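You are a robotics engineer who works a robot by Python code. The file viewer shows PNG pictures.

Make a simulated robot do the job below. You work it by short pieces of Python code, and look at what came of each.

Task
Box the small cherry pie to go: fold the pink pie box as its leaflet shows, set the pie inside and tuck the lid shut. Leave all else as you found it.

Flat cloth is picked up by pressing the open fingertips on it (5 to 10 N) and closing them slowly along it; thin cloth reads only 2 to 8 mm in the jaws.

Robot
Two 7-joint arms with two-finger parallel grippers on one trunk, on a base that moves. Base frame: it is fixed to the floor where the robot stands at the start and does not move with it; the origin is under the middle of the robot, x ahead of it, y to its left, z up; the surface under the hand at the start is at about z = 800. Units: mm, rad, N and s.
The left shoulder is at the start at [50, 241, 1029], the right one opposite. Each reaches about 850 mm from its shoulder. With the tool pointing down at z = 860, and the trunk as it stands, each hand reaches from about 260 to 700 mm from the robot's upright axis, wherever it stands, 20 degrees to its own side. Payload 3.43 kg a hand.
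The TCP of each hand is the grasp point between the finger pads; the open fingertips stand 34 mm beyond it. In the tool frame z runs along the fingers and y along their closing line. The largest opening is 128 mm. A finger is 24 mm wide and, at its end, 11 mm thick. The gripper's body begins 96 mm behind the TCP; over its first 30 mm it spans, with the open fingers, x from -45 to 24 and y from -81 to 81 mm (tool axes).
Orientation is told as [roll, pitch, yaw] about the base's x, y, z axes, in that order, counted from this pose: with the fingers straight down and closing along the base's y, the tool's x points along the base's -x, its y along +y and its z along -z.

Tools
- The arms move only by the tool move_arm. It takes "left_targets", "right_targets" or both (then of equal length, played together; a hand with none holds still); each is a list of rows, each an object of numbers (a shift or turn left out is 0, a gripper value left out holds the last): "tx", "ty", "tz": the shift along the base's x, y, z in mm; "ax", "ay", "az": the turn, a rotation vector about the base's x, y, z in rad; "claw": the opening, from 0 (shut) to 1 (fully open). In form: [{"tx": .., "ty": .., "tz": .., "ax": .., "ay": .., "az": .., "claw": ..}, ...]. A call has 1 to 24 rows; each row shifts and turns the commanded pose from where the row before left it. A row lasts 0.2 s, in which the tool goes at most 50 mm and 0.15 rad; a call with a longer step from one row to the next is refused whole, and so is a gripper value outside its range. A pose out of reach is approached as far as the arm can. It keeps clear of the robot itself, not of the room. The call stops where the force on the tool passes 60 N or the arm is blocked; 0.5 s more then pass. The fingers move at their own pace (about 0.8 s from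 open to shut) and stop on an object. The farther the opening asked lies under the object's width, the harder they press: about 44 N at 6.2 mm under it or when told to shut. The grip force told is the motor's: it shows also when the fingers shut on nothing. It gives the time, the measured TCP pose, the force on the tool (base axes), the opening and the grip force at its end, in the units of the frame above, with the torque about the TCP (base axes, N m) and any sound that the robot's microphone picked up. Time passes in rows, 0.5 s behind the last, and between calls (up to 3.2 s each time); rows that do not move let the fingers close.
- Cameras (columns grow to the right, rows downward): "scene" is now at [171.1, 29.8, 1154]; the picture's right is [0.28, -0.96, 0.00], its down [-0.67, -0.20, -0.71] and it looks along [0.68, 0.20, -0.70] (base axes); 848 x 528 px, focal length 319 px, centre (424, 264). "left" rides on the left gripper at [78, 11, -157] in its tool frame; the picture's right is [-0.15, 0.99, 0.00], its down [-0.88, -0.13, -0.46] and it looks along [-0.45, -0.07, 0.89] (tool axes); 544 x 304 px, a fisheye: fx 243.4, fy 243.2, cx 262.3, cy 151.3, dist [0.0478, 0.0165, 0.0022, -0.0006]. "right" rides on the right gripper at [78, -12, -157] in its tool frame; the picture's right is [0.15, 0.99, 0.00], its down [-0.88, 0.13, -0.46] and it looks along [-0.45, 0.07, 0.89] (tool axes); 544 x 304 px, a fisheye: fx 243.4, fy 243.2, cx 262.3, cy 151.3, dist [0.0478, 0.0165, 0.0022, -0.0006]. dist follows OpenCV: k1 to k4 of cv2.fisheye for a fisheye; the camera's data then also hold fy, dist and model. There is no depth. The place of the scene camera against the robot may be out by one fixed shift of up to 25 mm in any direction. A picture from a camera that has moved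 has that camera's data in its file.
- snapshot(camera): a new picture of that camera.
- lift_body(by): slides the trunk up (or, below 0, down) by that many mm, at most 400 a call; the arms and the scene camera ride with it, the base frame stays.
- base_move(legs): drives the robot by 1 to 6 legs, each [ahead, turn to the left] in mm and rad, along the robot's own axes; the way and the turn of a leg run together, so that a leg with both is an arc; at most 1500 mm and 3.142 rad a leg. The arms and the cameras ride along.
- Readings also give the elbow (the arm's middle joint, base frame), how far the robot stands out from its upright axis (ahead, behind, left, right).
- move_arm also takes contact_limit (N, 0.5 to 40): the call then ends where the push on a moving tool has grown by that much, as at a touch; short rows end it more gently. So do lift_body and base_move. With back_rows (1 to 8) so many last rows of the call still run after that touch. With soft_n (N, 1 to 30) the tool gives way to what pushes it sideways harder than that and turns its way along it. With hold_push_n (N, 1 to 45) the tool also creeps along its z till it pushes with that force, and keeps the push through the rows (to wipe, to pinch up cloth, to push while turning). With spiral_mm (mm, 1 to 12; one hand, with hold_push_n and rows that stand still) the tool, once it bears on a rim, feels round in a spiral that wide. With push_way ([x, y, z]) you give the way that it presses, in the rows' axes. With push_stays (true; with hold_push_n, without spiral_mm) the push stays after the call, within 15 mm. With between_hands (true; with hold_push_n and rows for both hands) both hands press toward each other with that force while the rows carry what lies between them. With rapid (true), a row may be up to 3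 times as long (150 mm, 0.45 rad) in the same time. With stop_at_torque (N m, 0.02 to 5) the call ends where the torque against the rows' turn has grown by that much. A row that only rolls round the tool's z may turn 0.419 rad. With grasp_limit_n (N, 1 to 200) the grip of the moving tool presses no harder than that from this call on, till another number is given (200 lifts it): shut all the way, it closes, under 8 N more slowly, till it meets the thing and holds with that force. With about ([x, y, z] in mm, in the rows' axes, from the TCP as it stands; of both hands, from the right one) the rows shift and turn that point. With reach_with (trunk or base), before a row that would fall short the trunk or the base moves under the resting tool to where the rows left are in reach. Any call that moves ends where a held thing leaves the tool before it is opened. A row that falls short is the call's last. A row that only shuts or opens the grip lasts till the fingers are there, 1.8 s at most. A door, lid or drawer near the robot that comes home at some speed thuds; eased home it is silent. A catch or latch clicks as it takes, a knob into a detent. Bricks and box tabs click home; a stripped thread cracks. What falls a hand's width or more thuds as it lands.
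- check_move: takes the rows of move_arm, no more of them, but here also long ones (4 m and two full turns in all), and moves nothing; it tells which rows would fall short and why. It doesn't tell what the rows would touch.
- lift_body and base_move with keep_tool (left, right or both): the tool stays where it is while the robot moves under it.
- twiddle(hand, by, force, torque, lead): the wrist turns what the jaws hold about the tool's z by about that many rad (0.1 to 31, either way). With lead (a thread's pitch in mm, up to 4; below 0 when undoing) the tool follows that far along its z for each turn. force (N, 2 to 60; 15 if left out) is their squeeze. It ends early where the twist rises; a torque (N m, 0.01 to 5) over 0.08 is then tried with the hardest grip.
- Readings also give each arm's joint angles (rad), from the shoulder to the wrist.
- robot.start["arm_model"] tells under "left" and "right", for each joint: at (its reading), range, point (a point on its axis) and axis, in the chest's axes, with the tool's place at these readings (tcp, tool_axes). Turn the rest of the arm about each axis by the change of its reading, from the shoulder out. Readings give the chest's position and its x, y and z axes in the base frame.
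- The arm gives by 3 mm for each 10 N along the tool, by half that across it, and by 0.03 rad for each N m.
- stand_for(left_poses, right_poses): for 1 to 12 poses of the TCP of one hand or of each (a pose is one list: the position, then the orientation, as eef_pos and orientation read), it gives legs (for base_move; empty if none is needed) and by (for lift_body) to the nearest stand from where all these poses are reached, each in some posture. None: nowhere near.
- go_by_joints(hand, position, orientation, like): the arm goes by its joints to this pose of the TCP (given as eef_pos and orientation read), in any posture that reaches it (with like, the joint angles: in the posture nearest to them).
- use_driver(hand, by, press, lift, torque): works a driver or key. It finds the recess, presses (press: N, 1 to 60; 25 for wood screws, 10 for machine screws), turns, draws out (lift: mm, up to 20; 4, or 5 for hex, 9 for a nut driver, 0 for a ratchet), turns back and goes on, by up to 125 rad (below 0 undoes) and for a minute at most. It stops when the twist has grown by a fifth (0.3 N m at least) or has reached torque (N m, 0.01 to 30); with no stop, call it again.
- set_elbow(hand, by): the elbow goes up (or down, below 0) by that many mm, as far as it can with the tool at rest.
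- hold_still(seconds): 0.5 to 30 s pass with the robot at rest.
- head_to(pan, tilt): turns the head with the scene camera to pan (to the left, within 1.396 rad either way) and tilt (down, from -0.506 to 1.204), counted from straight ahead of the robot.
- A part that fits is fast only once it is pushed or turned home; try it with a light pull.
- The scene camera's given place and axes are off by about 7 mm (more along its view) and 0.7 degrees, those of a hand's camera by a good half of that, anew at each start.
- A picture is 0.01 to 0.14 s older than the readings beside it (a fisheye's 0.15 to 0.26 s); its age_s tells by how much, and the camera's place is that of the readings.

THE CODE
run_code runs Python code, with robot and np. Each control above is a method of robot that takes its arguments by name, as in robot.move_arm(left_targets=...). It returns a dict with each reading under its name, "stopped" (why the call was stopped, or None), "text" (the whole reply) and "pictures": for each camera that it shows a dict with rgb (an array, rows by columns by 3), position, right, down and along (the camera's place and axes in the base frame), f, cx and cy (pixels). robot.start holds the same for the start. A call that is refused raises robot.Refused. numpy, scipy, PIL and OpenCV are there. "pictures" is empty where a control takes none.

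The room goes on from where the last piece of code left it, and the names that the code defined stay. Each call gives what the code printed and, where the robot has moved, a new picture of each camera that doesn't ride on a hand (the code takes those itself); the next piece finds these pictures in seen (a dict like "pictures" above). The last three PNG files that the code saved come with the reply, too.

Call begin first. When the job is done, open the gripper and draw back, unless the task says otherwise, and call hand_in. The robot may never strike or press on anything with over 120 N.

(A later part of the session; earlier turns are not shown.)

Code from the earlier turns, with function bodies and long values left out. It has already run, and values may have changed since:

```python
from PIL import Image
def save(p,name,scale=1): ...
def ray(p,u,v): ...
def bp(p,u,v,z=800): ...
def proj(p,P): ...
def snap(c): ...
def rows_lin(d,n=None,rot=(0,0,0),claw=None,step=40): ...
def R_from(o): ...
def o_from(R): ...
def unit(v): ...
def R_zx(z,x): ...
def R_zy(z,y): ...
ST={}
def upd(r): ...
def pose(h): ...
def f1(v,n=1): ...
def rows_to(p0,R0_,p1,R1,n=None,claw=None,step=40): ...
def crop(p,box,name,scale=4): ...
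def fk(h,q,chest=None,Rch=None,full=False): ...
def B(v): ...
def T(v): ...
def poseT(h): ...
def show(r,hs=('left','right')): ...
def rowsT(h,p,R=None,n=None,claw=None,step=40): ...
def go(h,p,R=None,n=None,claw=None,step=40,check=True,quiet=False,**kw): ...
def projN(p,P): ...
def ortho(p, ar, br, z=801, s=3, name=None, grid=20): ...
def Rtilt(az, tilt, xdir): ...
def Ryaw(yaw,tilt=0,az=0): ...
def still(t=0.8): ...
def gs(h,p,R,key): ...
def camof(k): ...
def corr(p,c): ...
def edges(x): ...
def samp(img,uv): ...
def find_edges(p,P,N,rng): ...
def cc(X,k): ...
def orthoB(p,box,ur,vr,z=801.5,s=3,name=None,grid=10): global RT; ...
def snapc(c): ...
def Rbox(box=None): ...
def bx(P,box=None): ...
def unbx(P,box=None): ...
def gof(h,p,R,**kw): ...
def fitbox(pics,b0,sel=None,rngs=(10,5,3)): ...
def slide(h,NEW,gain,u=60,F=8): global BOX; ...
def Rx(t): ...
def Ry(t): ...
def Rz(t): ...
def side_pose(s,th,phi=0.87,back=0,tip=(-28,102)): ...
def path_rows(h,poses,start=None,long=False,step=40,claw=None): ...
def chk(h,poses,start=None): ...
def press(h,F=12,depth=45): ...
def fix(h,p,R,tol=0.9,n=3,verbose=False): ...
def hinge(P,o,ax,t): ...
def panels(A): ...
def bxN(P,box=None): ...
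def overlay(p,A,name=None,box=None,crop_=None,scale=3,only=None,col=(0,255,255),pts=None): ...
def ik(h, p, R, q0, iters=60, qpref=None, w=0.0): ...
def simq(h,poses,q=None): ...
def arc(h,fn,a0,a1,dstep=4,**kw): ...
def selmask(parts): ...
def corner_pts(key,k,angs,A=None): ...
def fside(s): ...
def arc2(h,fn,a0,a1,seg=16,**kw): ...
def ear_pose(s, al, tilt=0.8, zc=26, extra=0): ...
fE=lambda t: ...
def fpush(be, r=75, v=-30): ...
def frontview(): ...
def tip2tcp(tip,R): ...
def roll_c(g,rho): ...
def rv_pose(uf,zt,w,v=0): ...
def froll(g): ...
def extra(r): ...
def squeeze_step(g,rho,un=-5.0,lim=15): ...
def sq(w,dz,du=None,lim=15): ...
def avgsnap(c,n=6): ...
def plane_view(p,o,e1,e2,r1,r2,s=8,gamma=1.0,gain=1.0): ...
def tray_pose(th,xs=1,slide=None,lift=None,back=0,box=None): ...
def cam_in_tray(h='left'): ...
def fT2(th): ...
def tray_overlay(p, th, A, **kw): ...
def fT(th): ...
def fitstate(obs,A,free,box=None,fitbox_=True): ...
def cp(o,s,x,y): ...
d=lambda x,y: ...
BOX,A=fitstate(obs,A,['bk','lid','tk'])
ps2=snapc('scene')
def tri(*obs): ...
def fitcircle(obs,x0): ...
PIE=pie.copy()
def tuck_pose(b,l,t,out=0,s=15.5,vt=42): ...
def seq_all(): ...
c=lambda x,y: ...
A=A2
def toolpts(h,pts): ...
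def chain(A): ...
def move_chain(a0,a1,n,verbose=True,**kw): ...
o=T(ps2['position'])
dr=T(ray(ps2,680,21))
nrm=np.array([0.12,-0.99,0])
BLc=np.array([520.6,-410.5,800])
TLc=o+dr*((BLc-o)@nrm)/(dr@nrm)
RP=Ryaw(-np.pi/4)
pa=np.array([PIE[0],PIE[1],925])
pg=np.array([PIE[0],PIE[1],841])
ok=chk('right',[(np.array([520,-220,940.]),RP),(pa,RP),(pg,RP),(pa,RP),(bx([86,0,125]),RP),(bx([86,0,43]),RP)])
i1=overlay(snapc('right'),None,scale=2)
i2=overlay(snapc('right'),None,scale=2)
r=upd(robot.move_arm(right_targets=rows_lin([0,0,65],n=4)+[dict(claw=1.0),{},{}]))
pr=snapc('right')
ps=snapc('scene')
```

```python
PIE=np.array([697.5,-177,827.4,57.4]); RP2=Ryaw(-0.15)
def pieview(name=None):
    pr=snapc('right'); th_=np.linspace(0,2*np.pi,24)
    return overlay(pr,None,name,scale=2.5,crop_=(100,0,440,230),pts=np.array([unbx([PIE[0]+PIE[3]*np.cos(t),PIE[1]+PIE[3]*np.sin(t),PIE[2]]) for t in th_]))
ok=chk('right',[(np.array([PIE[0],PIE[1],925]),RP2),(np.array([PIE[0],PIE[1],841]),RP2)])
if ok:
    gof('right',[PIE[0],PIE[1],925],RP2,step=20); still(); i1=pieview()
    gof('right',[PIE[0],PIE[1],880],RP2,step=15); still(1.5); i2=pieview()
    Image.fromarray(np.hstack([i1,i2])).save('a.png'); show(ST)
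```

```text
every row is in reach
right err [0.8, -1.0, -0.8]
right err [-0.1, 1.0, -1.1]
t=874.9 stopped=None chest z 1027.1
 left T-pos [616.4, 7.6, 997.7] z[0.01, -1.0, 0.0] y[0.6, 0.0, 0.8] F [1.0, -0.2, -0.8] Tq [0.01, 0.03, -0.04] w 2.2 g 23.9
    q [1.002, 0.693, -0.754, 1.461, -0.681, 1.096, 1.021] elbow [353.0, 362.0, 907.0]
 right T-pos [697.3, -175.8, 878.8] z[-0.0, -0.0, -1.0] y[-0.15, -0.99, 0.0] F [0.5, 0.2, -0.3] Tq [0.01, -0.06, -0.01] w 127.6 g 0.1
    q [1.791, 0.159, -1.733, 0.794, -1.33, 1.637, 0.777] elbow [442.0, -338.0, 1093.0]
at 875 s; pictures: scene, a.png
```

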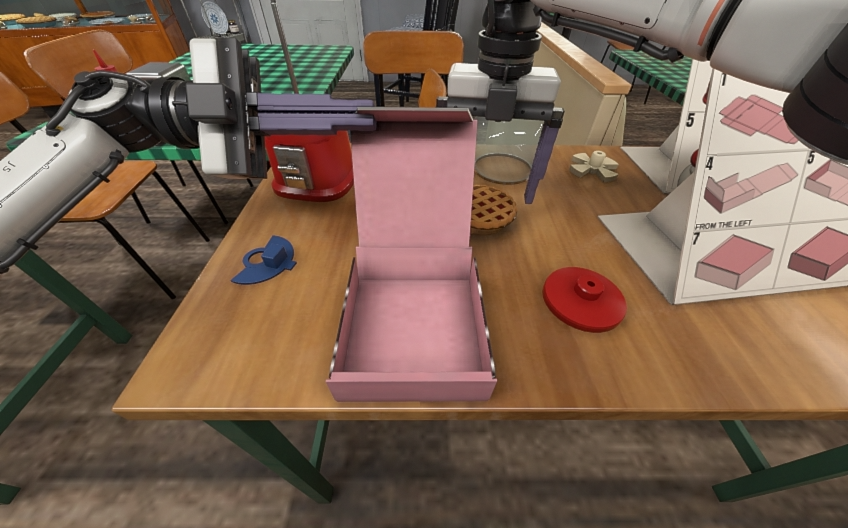

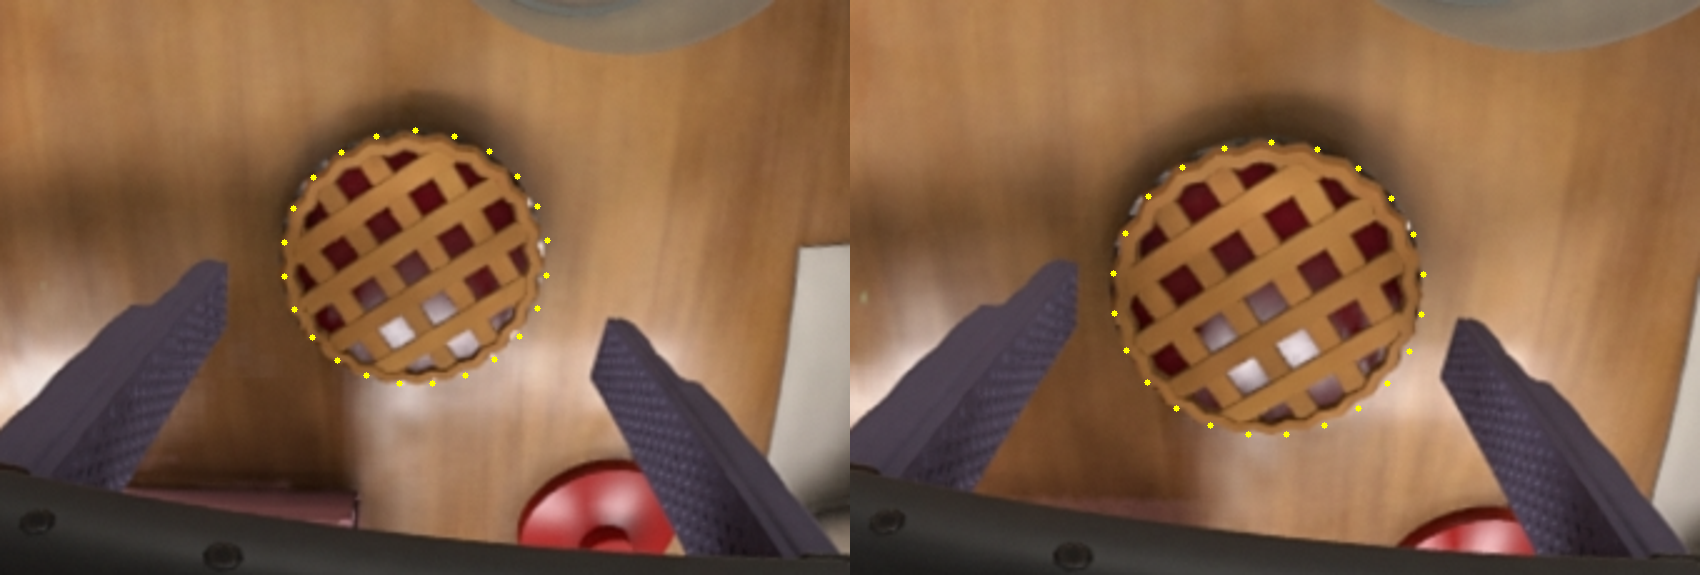

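```python
r=still(0.5)
print(poseT('left')); print(poseT('right')); print(A,BOX,PIE)
```

```text
(array([616.4,   7.6, 997.7]), array([[ 0.8,  0.6,  0. ],
       [ 0. ,  0. , -1. ],
       [-0.6,  0.8,  0. ]]))
(array([ 697.3, -175.9,  878.8]), array([[ 1. , -0.1, -0. ],
       [-0.1, -1. , -0. ],
       [-0. ,  0. , -1. ]]))
{'sl': 90, 'sr': 90, 'el': 90, 'er': 90, 'f': 90, 's1': 90, 's2': 90, 'bk': np.float64(65.9), 'lid': -4, 'tk': np.float64(1.5)} [399.7 -70.8   0. ] [ 697.5 -177.   827.4   57.4]
at 875 s; pictures: scene
```

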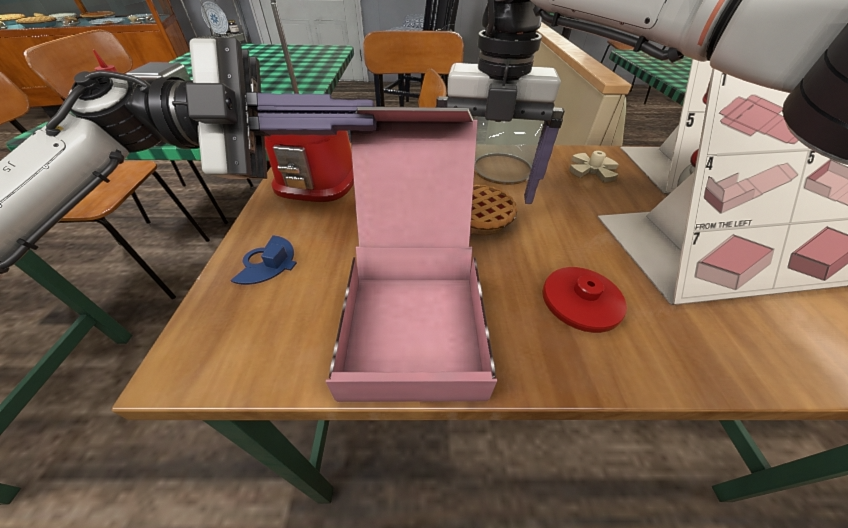

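```python
pieview('p0.png')
r=go('right',[697.5,-176.5,861],RP2,n=12,contact_limit=2.0)
still(0.6)
pieview('p1.png')
```

```text
t=878.0 stopped=None chest z 1027.1
 right T-pos [697.7, -176.0, 861.0] z[-0.0, -0.0, -1.0] y[-0.15, -0.99, 0.0] F [-0.1, -0.7, -0.6] Tq [0.06, 0.01, 0.0] w 127.6 g 0.0
    q [1.761, 0.166, -1.74, 0.81, -1.342, 1.606, 0.784] elbow [446.0, -338.0, 1085.0]
at 879 s; pictures: scene, p0.png, p1.png
```

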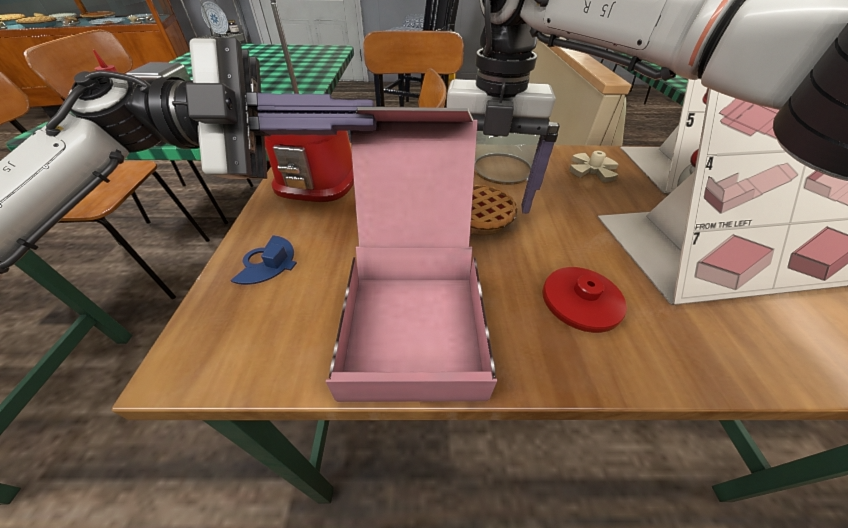

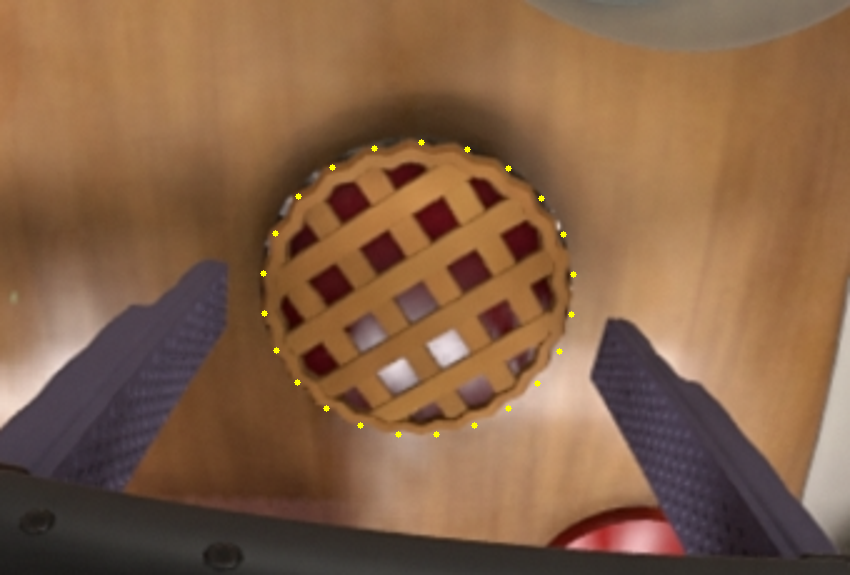

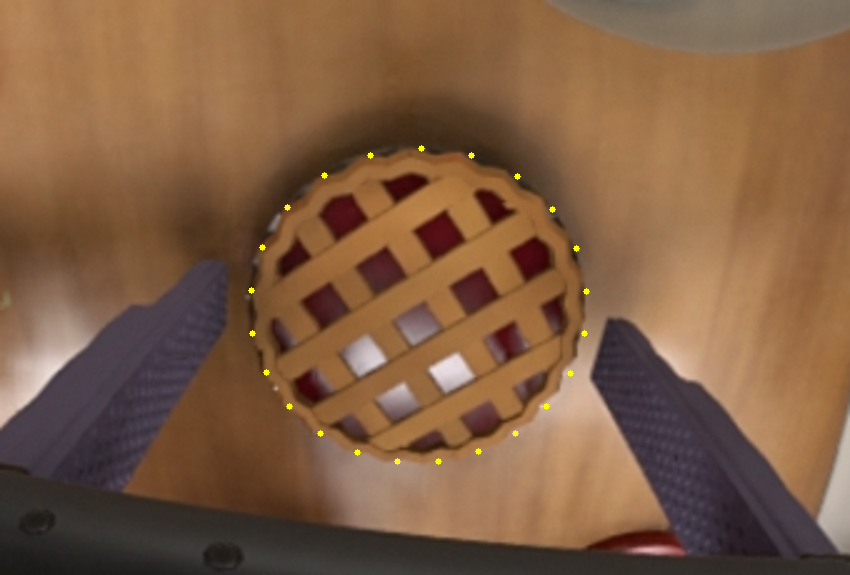

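```python
r=go('right',[697.5,-176.5,842],RP2,n=12,contact_limit=2.0)
still(0.6)
pieview('p1.png')
```

```text
t=881.3 stopped=None chest z 1027.1
 right T-pos [698.3, -176.9, 842.5] z[0.0, -0.0, -1.0] y[-0.15, -0.99, 0.0] F [0.2, 0.0, 0.2] Tq [-0.02, 0.02, -0.01] w 127.6 g 0.0
    q [1.733, 0.185, -1.749, 0.846, -1.356, 1.564, 0.799] elbow [448.0, -341.0, 1076.0]
at 882 s; pictures: scene, p1.png
```

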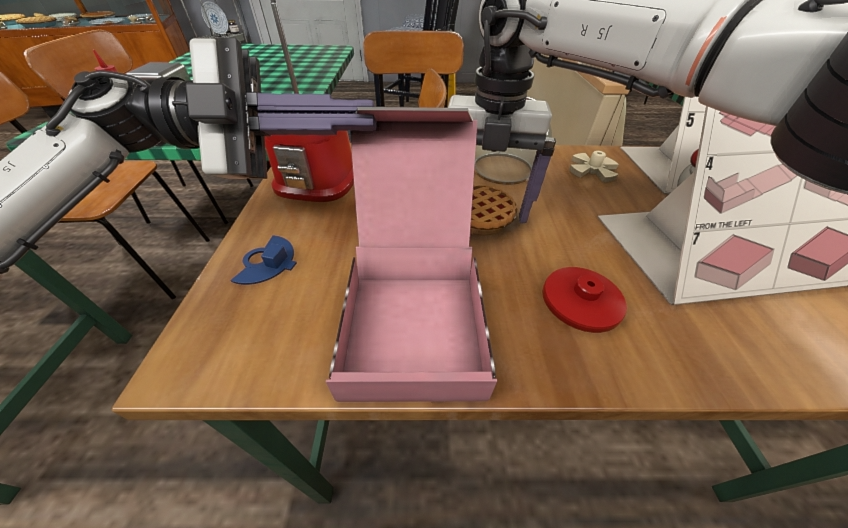

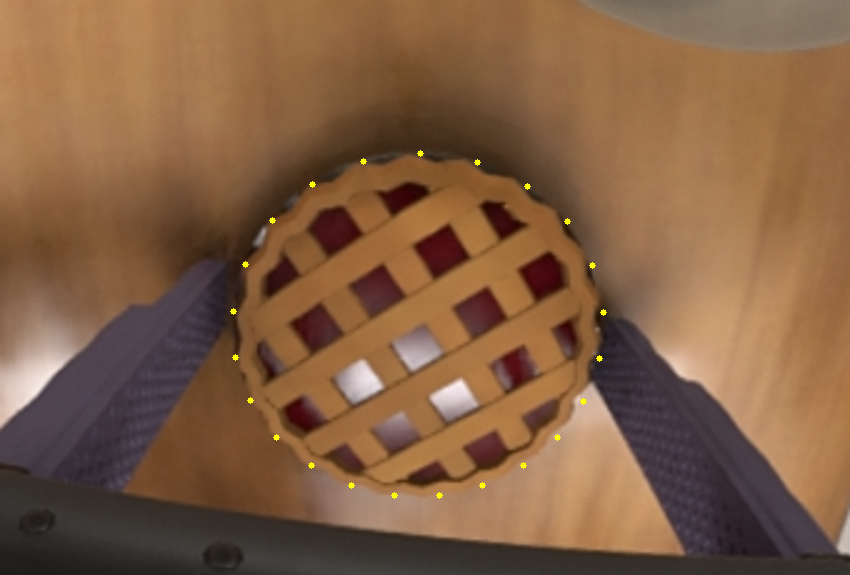

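```python
r=upd(robot.move_arm(right_targets=[{'claw':0.80}]+[{}]*8,grasp_limit_n=7)); show(r,['right'])
r=still(0.8); show(r,['right'])
pieview('p1.png')
```

```text
t=887.2 stopped=stopped in row 9 (right hand): the held thing left the tool; the commanded pose is now the measured one chest z 1027.1
 right T-pos [698.3, -176.8, 843.0] z[0.0, 0.0, -1.0] y[-0.15, -0.99, -0.0] F [-0.9, 0.0, -0.4] Tq [-0.01, 0.01, 0.0] w 99.9 g 3.1
    q [1.733, 0.187, -1.747, 0.848, -1.354, 1.564, 0.799] elbow [445.0, -345.0, 1075.0]
  >> stopped in row 9 (right hand): the held thing left the tool; the commanded pose is now the measured one
t=888.0 stopped=None chest z 1027.1
 right T-pos [698.3, -176.6, 843.0] z[0.0, 0.0, -1.0] y[-0.15, -0.99, -0.0] F [0.2, -0.7, -0.4] Tq [-0.05, -0.02, -0.03] w 104.0 g 0.7
    q [1.733, 0.185, -1.745, 0.846, -1.356, 1.564, 0.799] elbow [448.0, -341.0, 1075.0]
at 888 s; pictures: scene, p1.png
```

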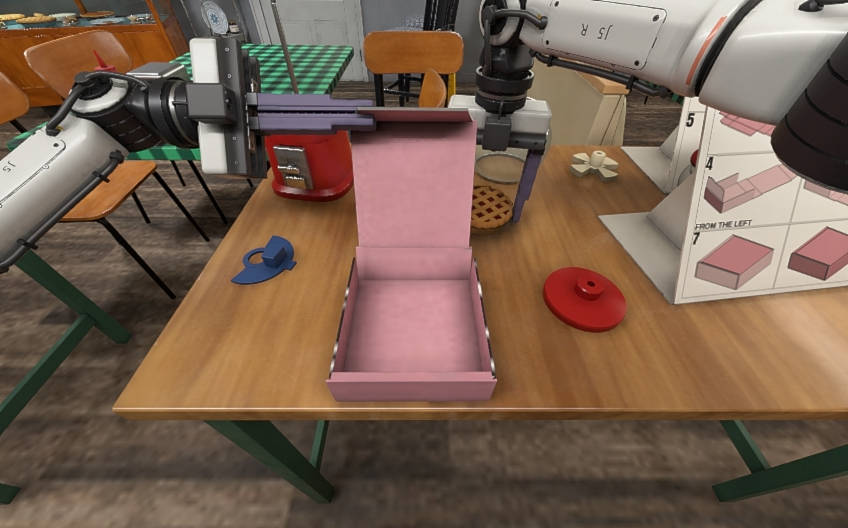

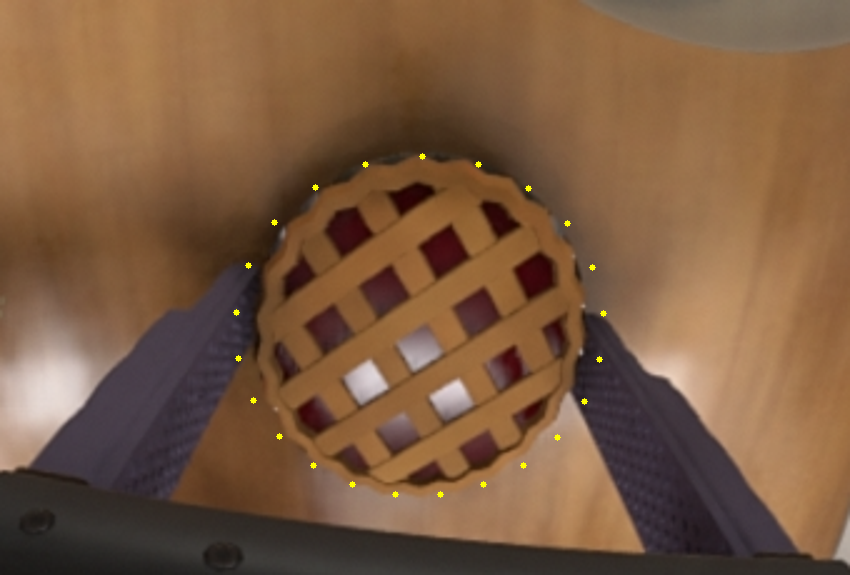

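```python
print(r['text'])
ps=snapc('scene'); 
Image.fromarray(ps['rgb']).crop((440,150,560,260)).resize((960,880),Image.BICUBIC).save('s0.png')
r=upd(robot.move_arm(right_targets=[{'claw':1.0}]+[{}]*4)); show(r,['right'])
r=still(2.0); show(r,['right'])
pieview('p1.png')
ps=snapc('scene'); 
Image.fromarray(ps['rgb']).crop((440,150,560,260)).resize((960,880),Image.BICUBIC).save('s1.png')
```

```text
t: 888.0
left_eef_pos: [573.1, 227.1, 997.7]
left_orientation: [1.573, -0.64, -2.772]
left_ft_force: [-0.5, 0.4, 0.0]
left_mean force: [-0.26, -0.17, -0.1]
left_ft_torque: [-0.03, -0.01, -0.01]
left_gripper_width: 2.2
left_grasp_force: 23.7
left_joint angles: [1.002, 0.693, -0.754, 1.461, -0.681, 1.096, 1.021]
left_elbow: [202.3, 463.8, 908.6]
right_eef_pos: [715.3, 84.3, 843.0]
right_orientation: [-0.002, 0.004, -2.925]
right_ft_force: [0.4, -0.6, -0.4]
right_mean force: [0.0, 0.55, 0.02]
right_ft_torque: [-0.04, -0.04, -0.03]
right_gripper_width: 104.0
right_grasp_force: 0.7
right_joint angles: [1.733, 0.185, -1.745, 0.846, -1.356, 1.564, 0.799]
right_elbow: [540.1, -158.6, 1075.0]
trunk travel left (down, up): [-199.0, 202.0]
robot x, y, heading: [108.7, -27.4, 0.368]
stands out: [706.0, 280.0, 503.0, 347.0]
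chest position: [108.2, -28.2, 1027.1]
chest axes: [[0.9331, 0.3596, 0.0], [-0.3596, 0.9331, 0.0], [0.0, 0.0, 1.0]]
head pan, tilt: [-0.002, 0.798]
t=889.6 stopped=None chest z 1027.1
 right T-pos [698.4, -176.5, 843.0] z[0.0, 0.0, -1.0] y[-0.15, -0.99, -0.0] F [-0.6, -0.8, -0.1] Tq [0.01, 0.02, 0.04] w 128.1 g 0.1
    q [1.733, 0.185, -1.745, 0.846, -1.354, 1.564, 0.799] elbow [448.0, -341.0, 1075.0]
t=891.6 stopped=None chest z 1027.1
 right T-pos [698.3, -176.5, 843.0] z[0.0, 0.0, -1.0] y[-0.15, -0.99, -0.0] F [0.2, -0.6, -0.1] Tq [-0.01, 0.04, 0.0] w 128.1 g 0.1
    q [1.733, 0.185, -1.745, 0.846, -1.354, 1.564, 0.799] elbow [448.0, -341.0, 1075.0]
at 892 s; pictures: scene, s0.png, p1.png, s1.png
```

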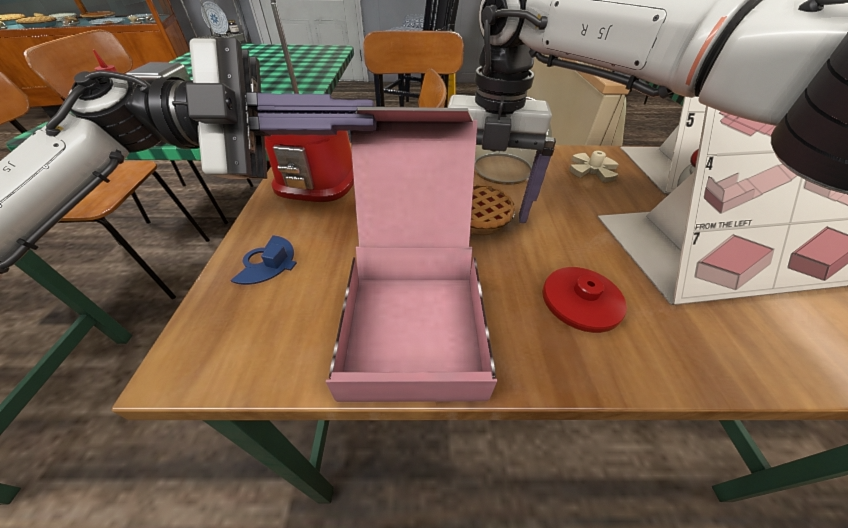

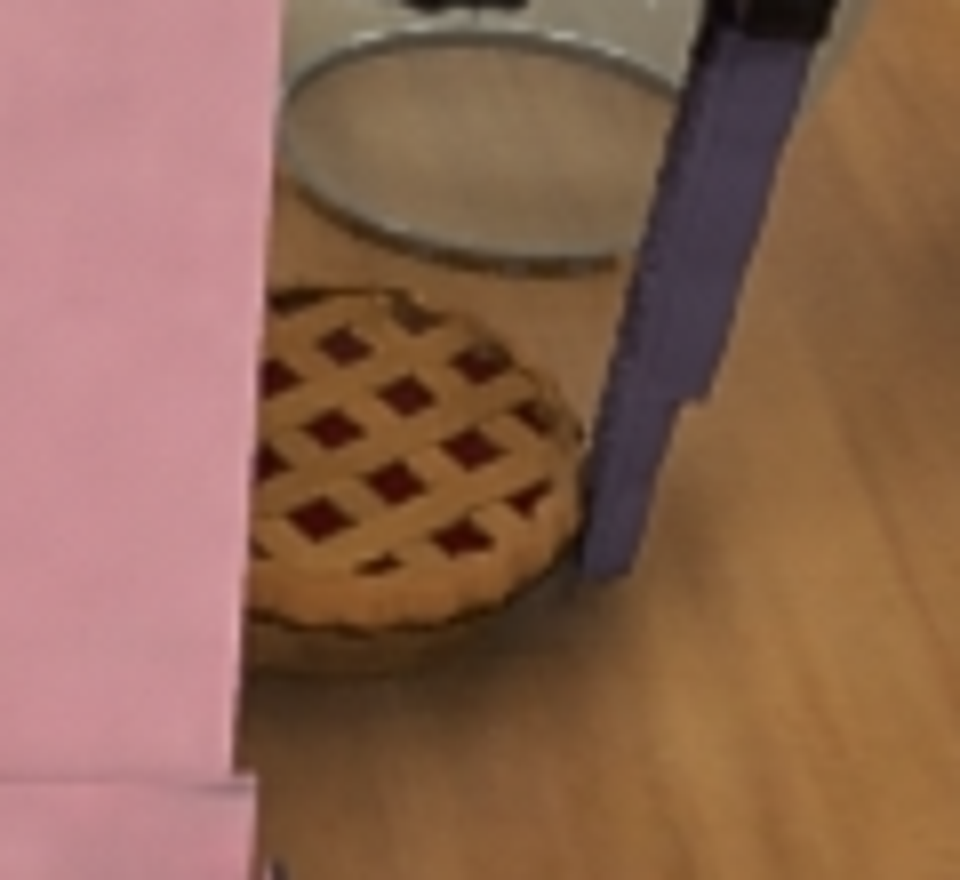

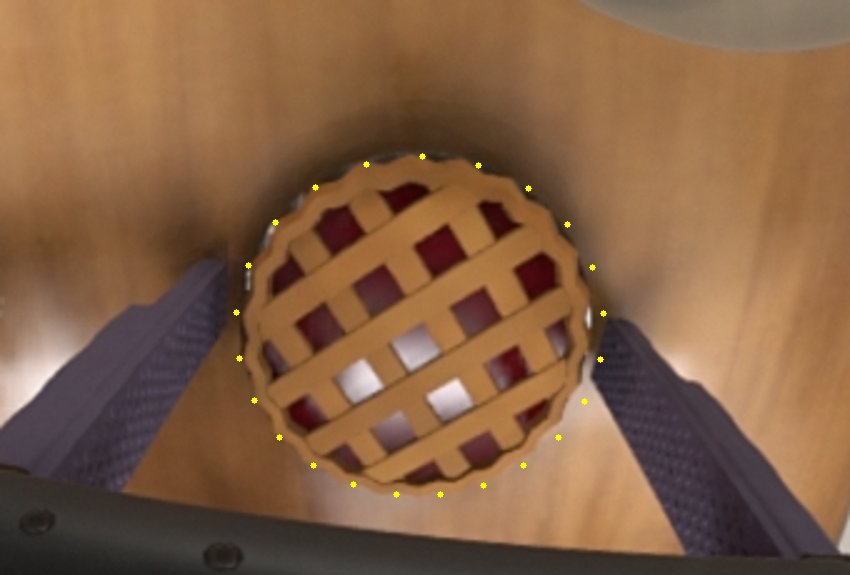

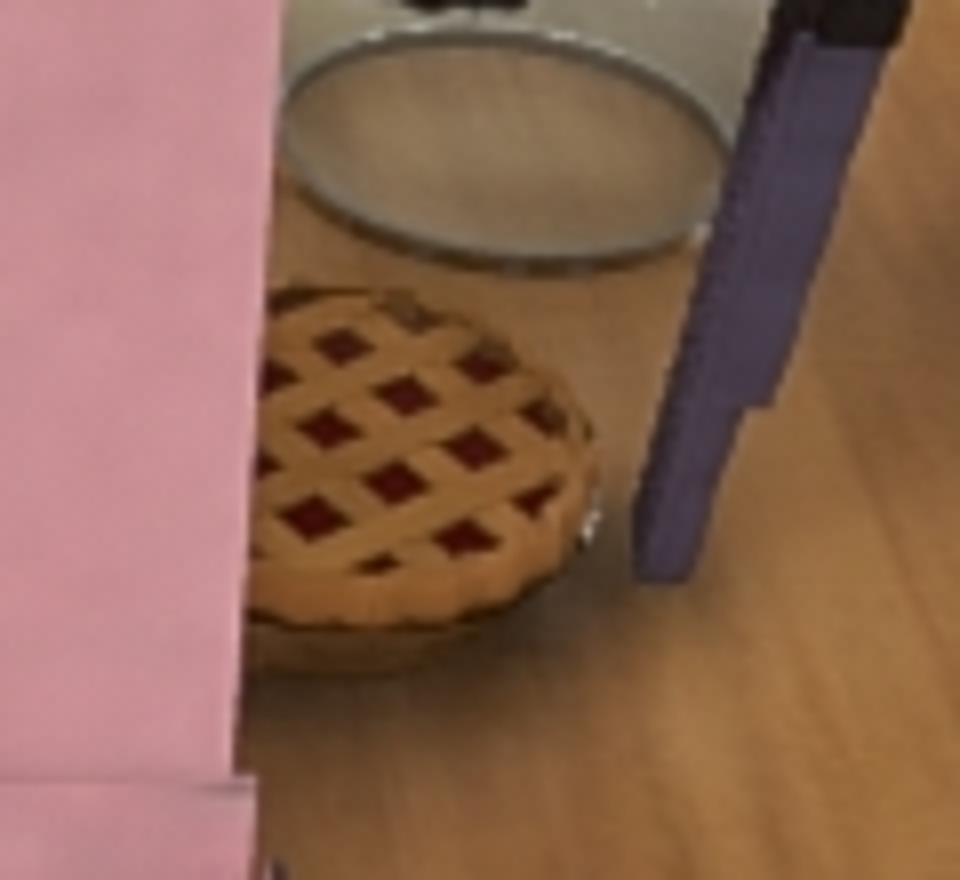

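```python
r=still(20)
pr=snapc('right'); th_=np.linspace(0,2*np.pi,24)
overlay(pr,None,'p1.png',scale=5,crop_=(170,40,360,215),pts=np.array([unbx([PIE[0]+PIE[3]*np.cos(t),PIE[1]+PIE[3]*np.sin(t),PIE[2]]) for t in th_]));
```

```text
at 912 s; pictures: scene, p1.png
```

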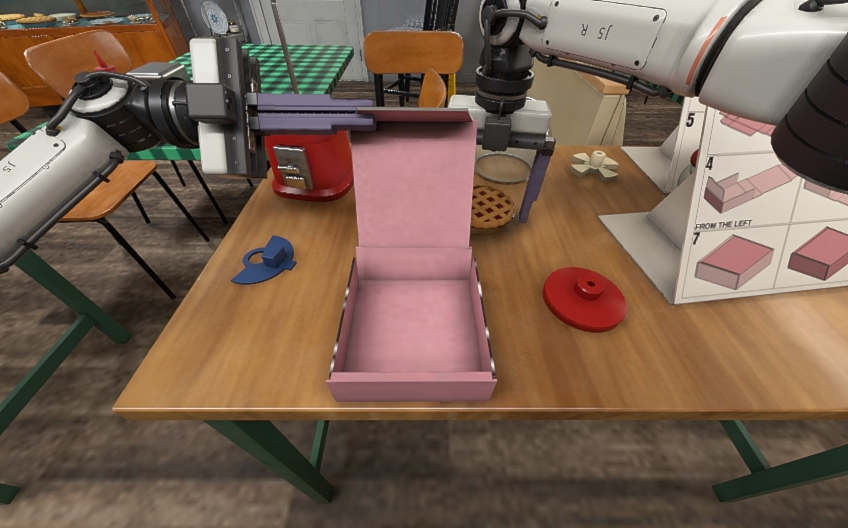

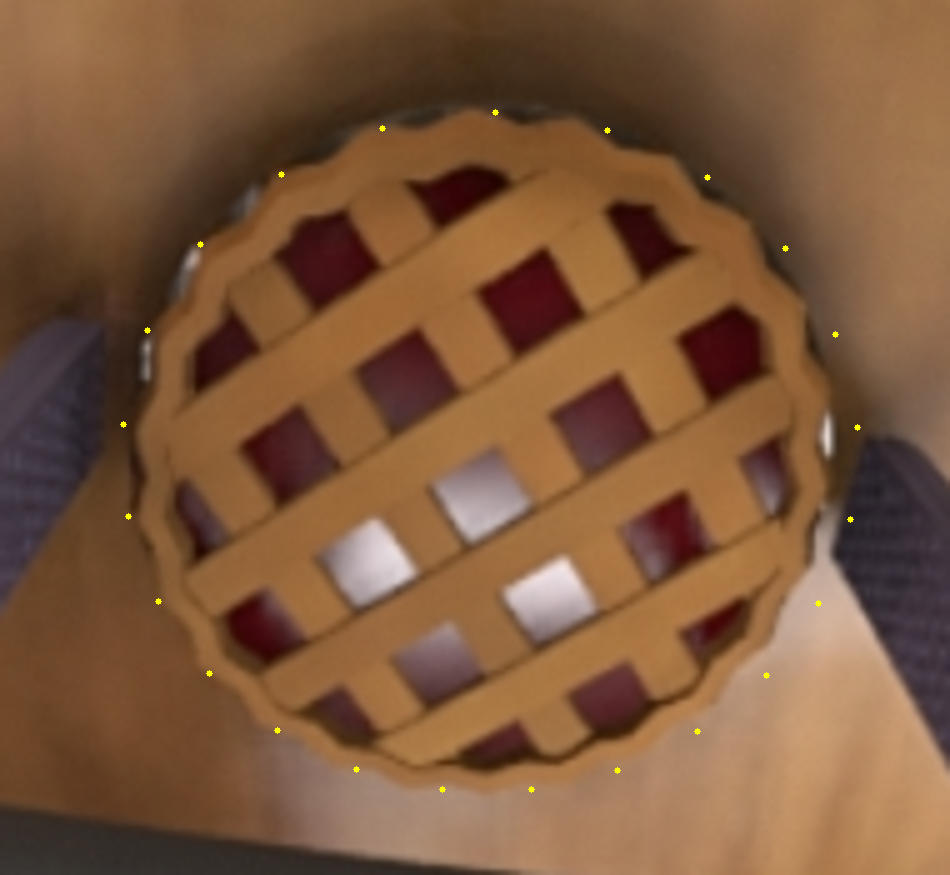

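```python
def setw(h,w,t=0.8,**kw):
    r=upd(robot.move_arm(**{h+'_targets':[{'claw':w/128}]+[{}]*2},**kw)); s=r['stopped']
    r=still(t); print('ask',w,'w',r[h+'_gripper_width'],'g',r[h+'_grasp_force'],'F',f1(T(r[h+'_mean force']),2),s); return r
setw('right',121,grasp_limit_n=200)
setw('right',117.5)
setw('right',114)
setw('right',110.8)
r=setw('right',107.6)
pr=snapc('right')
overlay(pr,None,'p1.png',scale=5,crop_=(170,40,360,215),pts=np.array([unbx([PIE[0]+PIE[3]*np.cos(t),PIE[1]+PIE[3]*np.sin(t),PIE[2]]) for t in th_]));
```

```text
ask 121 w 120.8 g 0.1 F [0.12, 0.08, 0.05] None
ask 117.5 w 117.9 g 0.0 F [0.19, 0.12, -0.02] None
ask 114 w 114.2 g 0.0 F [-0.09, 0.21, -0.15] None
ask 110.8 w 110.5 g 0.1 F [0.04, 0.18, -0.12] None
ask 107.6 w 106.0 g 1.6 F [-0.04, 0.12, 0.47] stopped in row 3 (right hand): the held thing left the tool; the commanded pose is now the measured one
at 922 s; pictures: scene, p1.png
```

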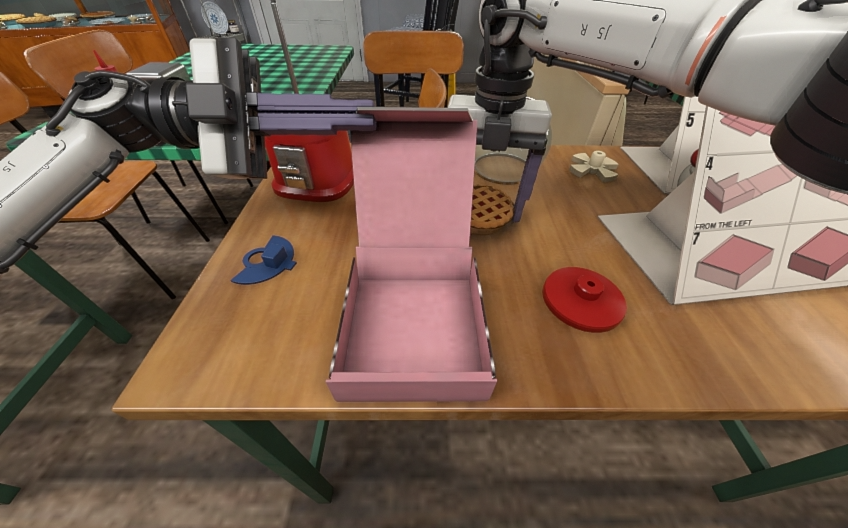

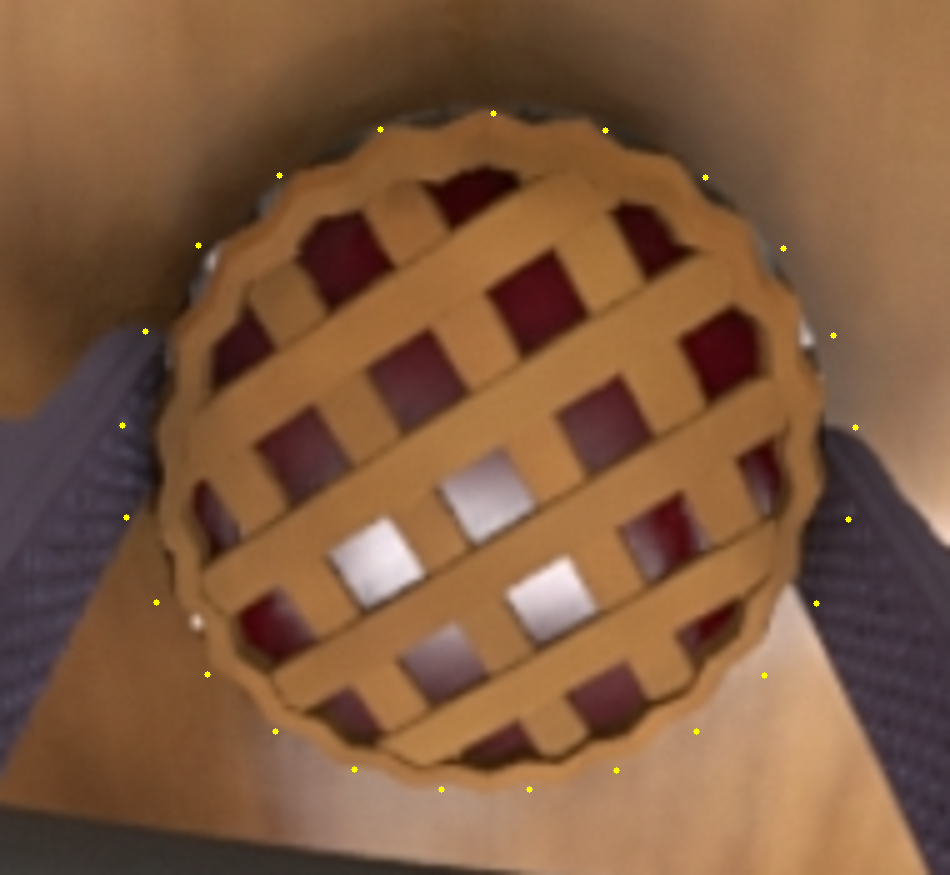

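```python
r=upd(robot.move_arm(right_targets=rows_lin([0,0,8],8))); show(r,['right'])
r=still(2.0); print(r['right_gripper_width'],r['right_grasp_force'],T(r['right_mean force']))
pr=snapc('right')
overlay(pr,None,'p1.png',scale=5,crop_=(170,40,360,215),pts=np.array([unbx([PIE[0]+PIE[3]*np.cos(t),PIE[1]+PIE[3]*np.sin(t),PIE[2]]) for t in th_]));
ps=snapc('scene'); 
Image.fromarray(ps['rgb']).crop((440,150,560,260)).resize((960,880),Image.BICUBIC).save('s1.png')
```

```text
t=924.0 stopped=None chest z 1027.1
 right T-pos [698.2, -175.6, 851.0] z[0.0, -0.0, -1.0] y[-0.15, -0.99, 0.0] F [0.1, -1.0, -2.4] Tq [0.01, -0.07, -0.02] w 99.5 g 6.1
    q [1.745, 0.178, -1.742, 0.831, -1.351, 1.581, 0.792] elbow [444.0, -342.0, 1080.0]
107.3 1.9 [0.  0.7 0.3]
at 926 s; pictures: scene, p1.png, s1.png
```

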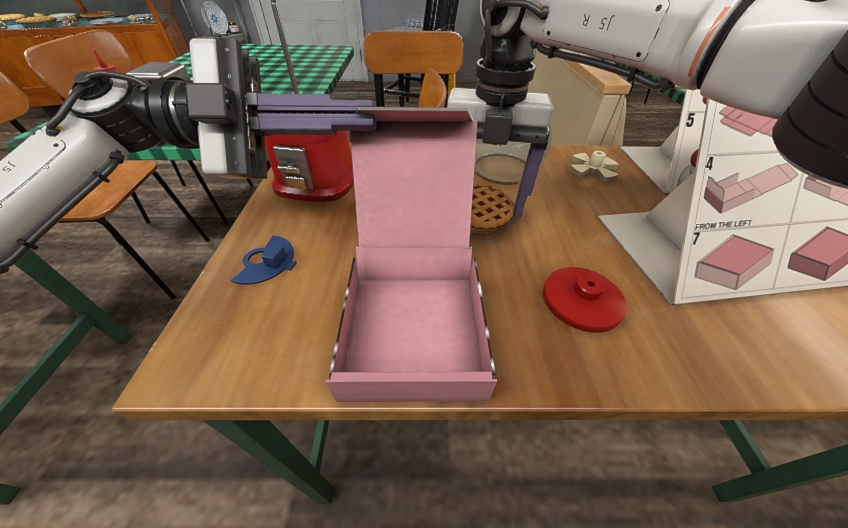

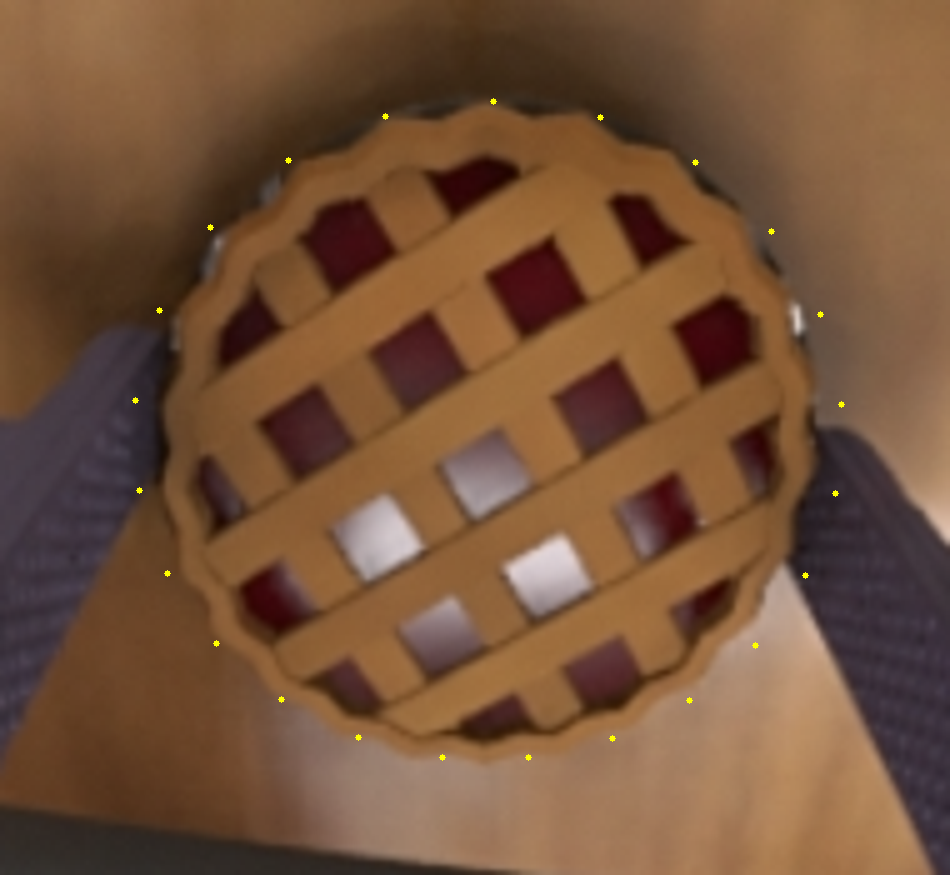

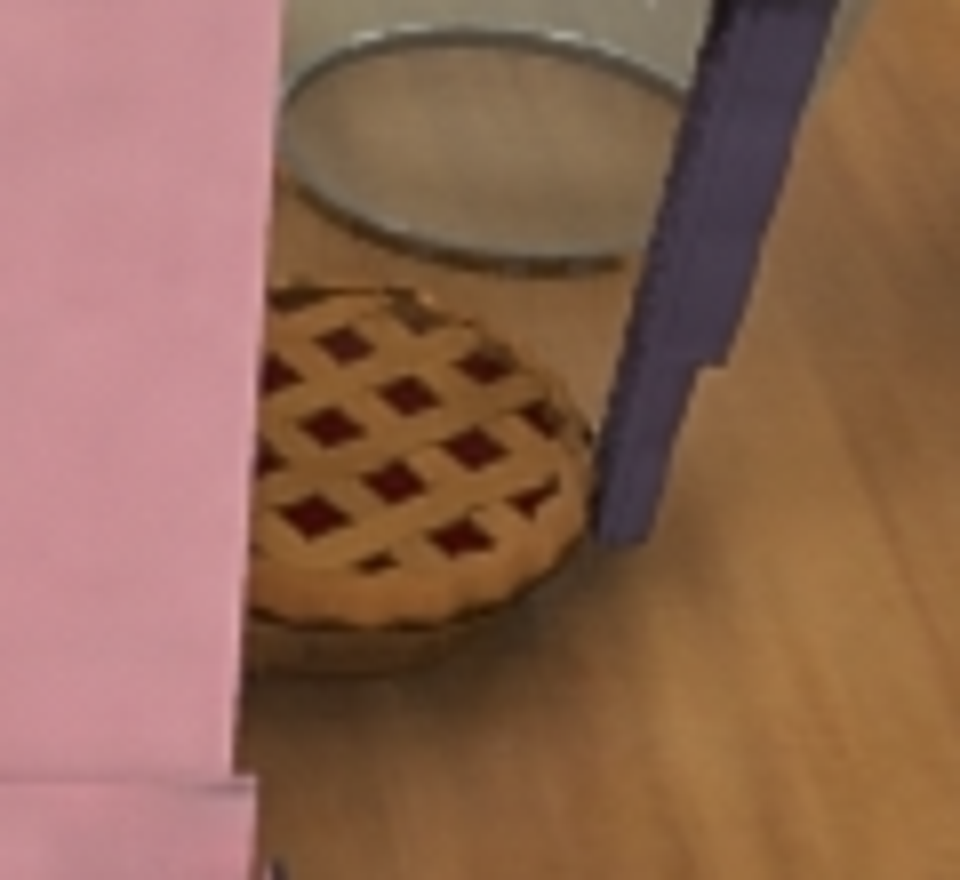

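```python
r=setw('right',119,t=1.0)
r=go('right',[698,-176.3,841.5],RP2,n=6,contact_limit=2.0)
still(2.0)
pr=snapc('right')
overlay(pr,None,'p1.png',scale=5,crop_=(170,40,360,215),pts=np.array([unbx([PIE[0]+PIE[3]*np.cos(t),PIE[1]+PIE[3]*np.sin(t),PIE[2]]) for t in th_]));
```

```text
ask 119 w 118.8 g 0.0 F [-0.02, 0.03, -0.01] None
t=929.9 stopped=None chest z 1027.1
 right T-pos [696.4, -177.3, 840.1] z[0.0, 0.0, -1.0] y[-0.15, -0.99, -0.0] F [0.1, -0.1, -0.4] Tq [-0.04, -0.03, 0.02] w 118.8 g 0.1
    q [1.73, 0.19, -1.745, 0.853, -1.358, 1.56, 0.801] elbow [446.0, -342.0, 1073.0]
at 932 s; pictures: scene, p1.png
```

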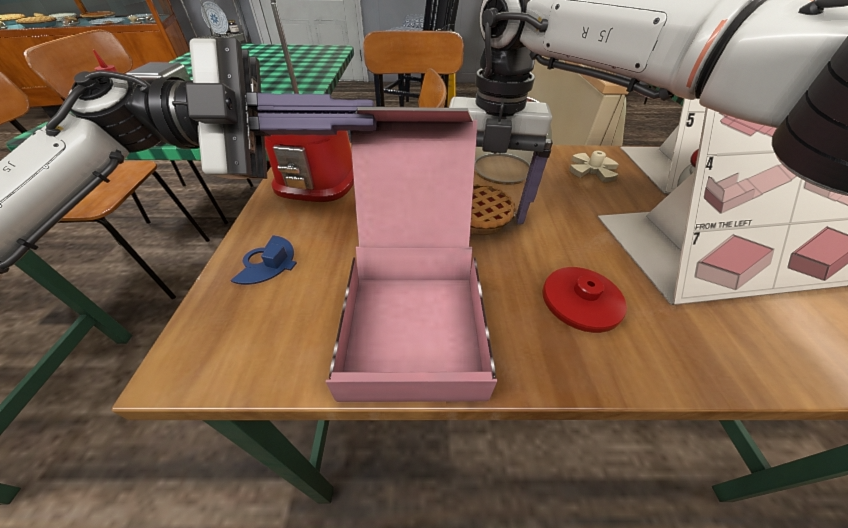

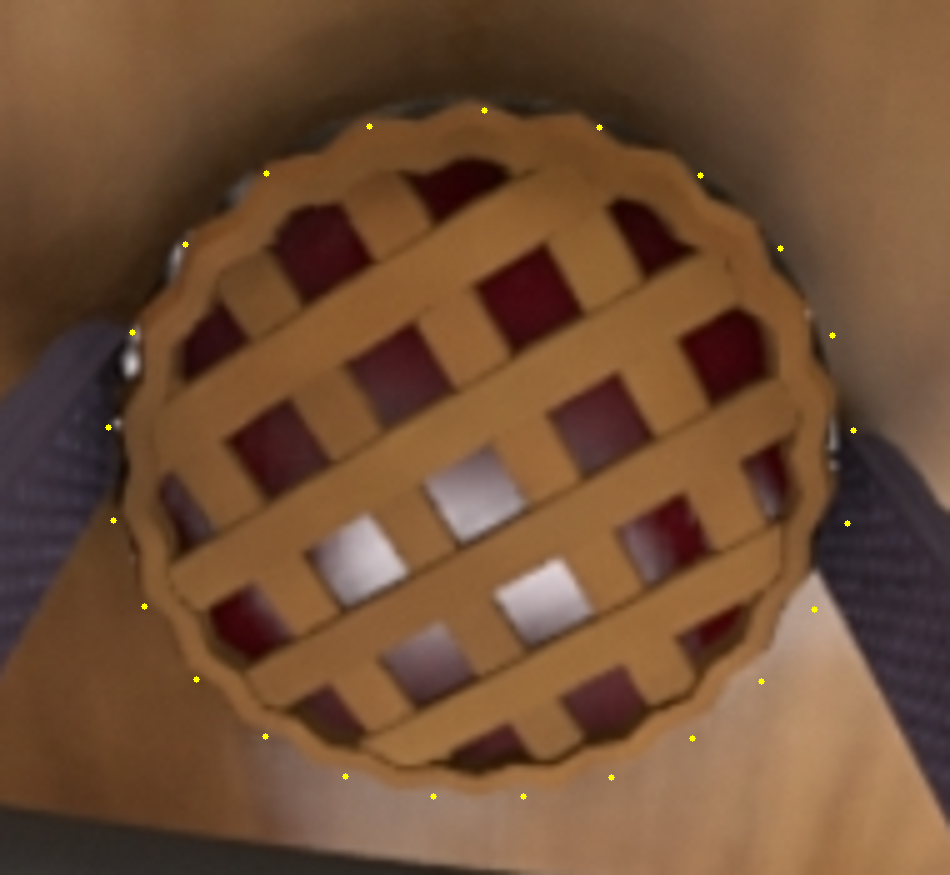

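```python
r=upd(robot.move_arm(right_targets=[{'claw':96/128}]+[{}]*2,grasp_limit_n=3)); print(r['t'],r['right_gripper_width'],r['right_grasp_force'],r['stopped'])
for i in range(6):
    r=still(0.5); print(r['t'],r['right_gripper_width'],r['right_grasp_force'],f1(T(r['right_mean force']),2),r['stopped'])
    if r['right_gripper_width']<99.5:
        setw('right',116); break
pr=snapc('right')
overlay(pr,None,'p1.png',scale=5,crop_=(170,40,360,215),pts=np.array([unbx([PIE[0]+PIE[3]*np.cos(t),PIE[1]+PIE[3]*np.sin(t),PIE[2]]) for t in th_]));
```

```text
933.5 109.9 4.0 None
934.0 106.7 6.3 [-0.14, -0.58, 0.26] None
934.5 105.6 2.6 [-0.72, -0.61, 0.28] None
935.0 105.6 1.5 [0.05, -0.33, -0.25] None
935.5 105.8 2.3 [-0.52, -0.57, 0.01] None
936.1 105.8 2.4 [-0.01, -0.67, 0.01] None
936.6 105.8 1.9 [0.12, -0.64, 0.21] None
at 937 s; pictures: scene, p1.png
```

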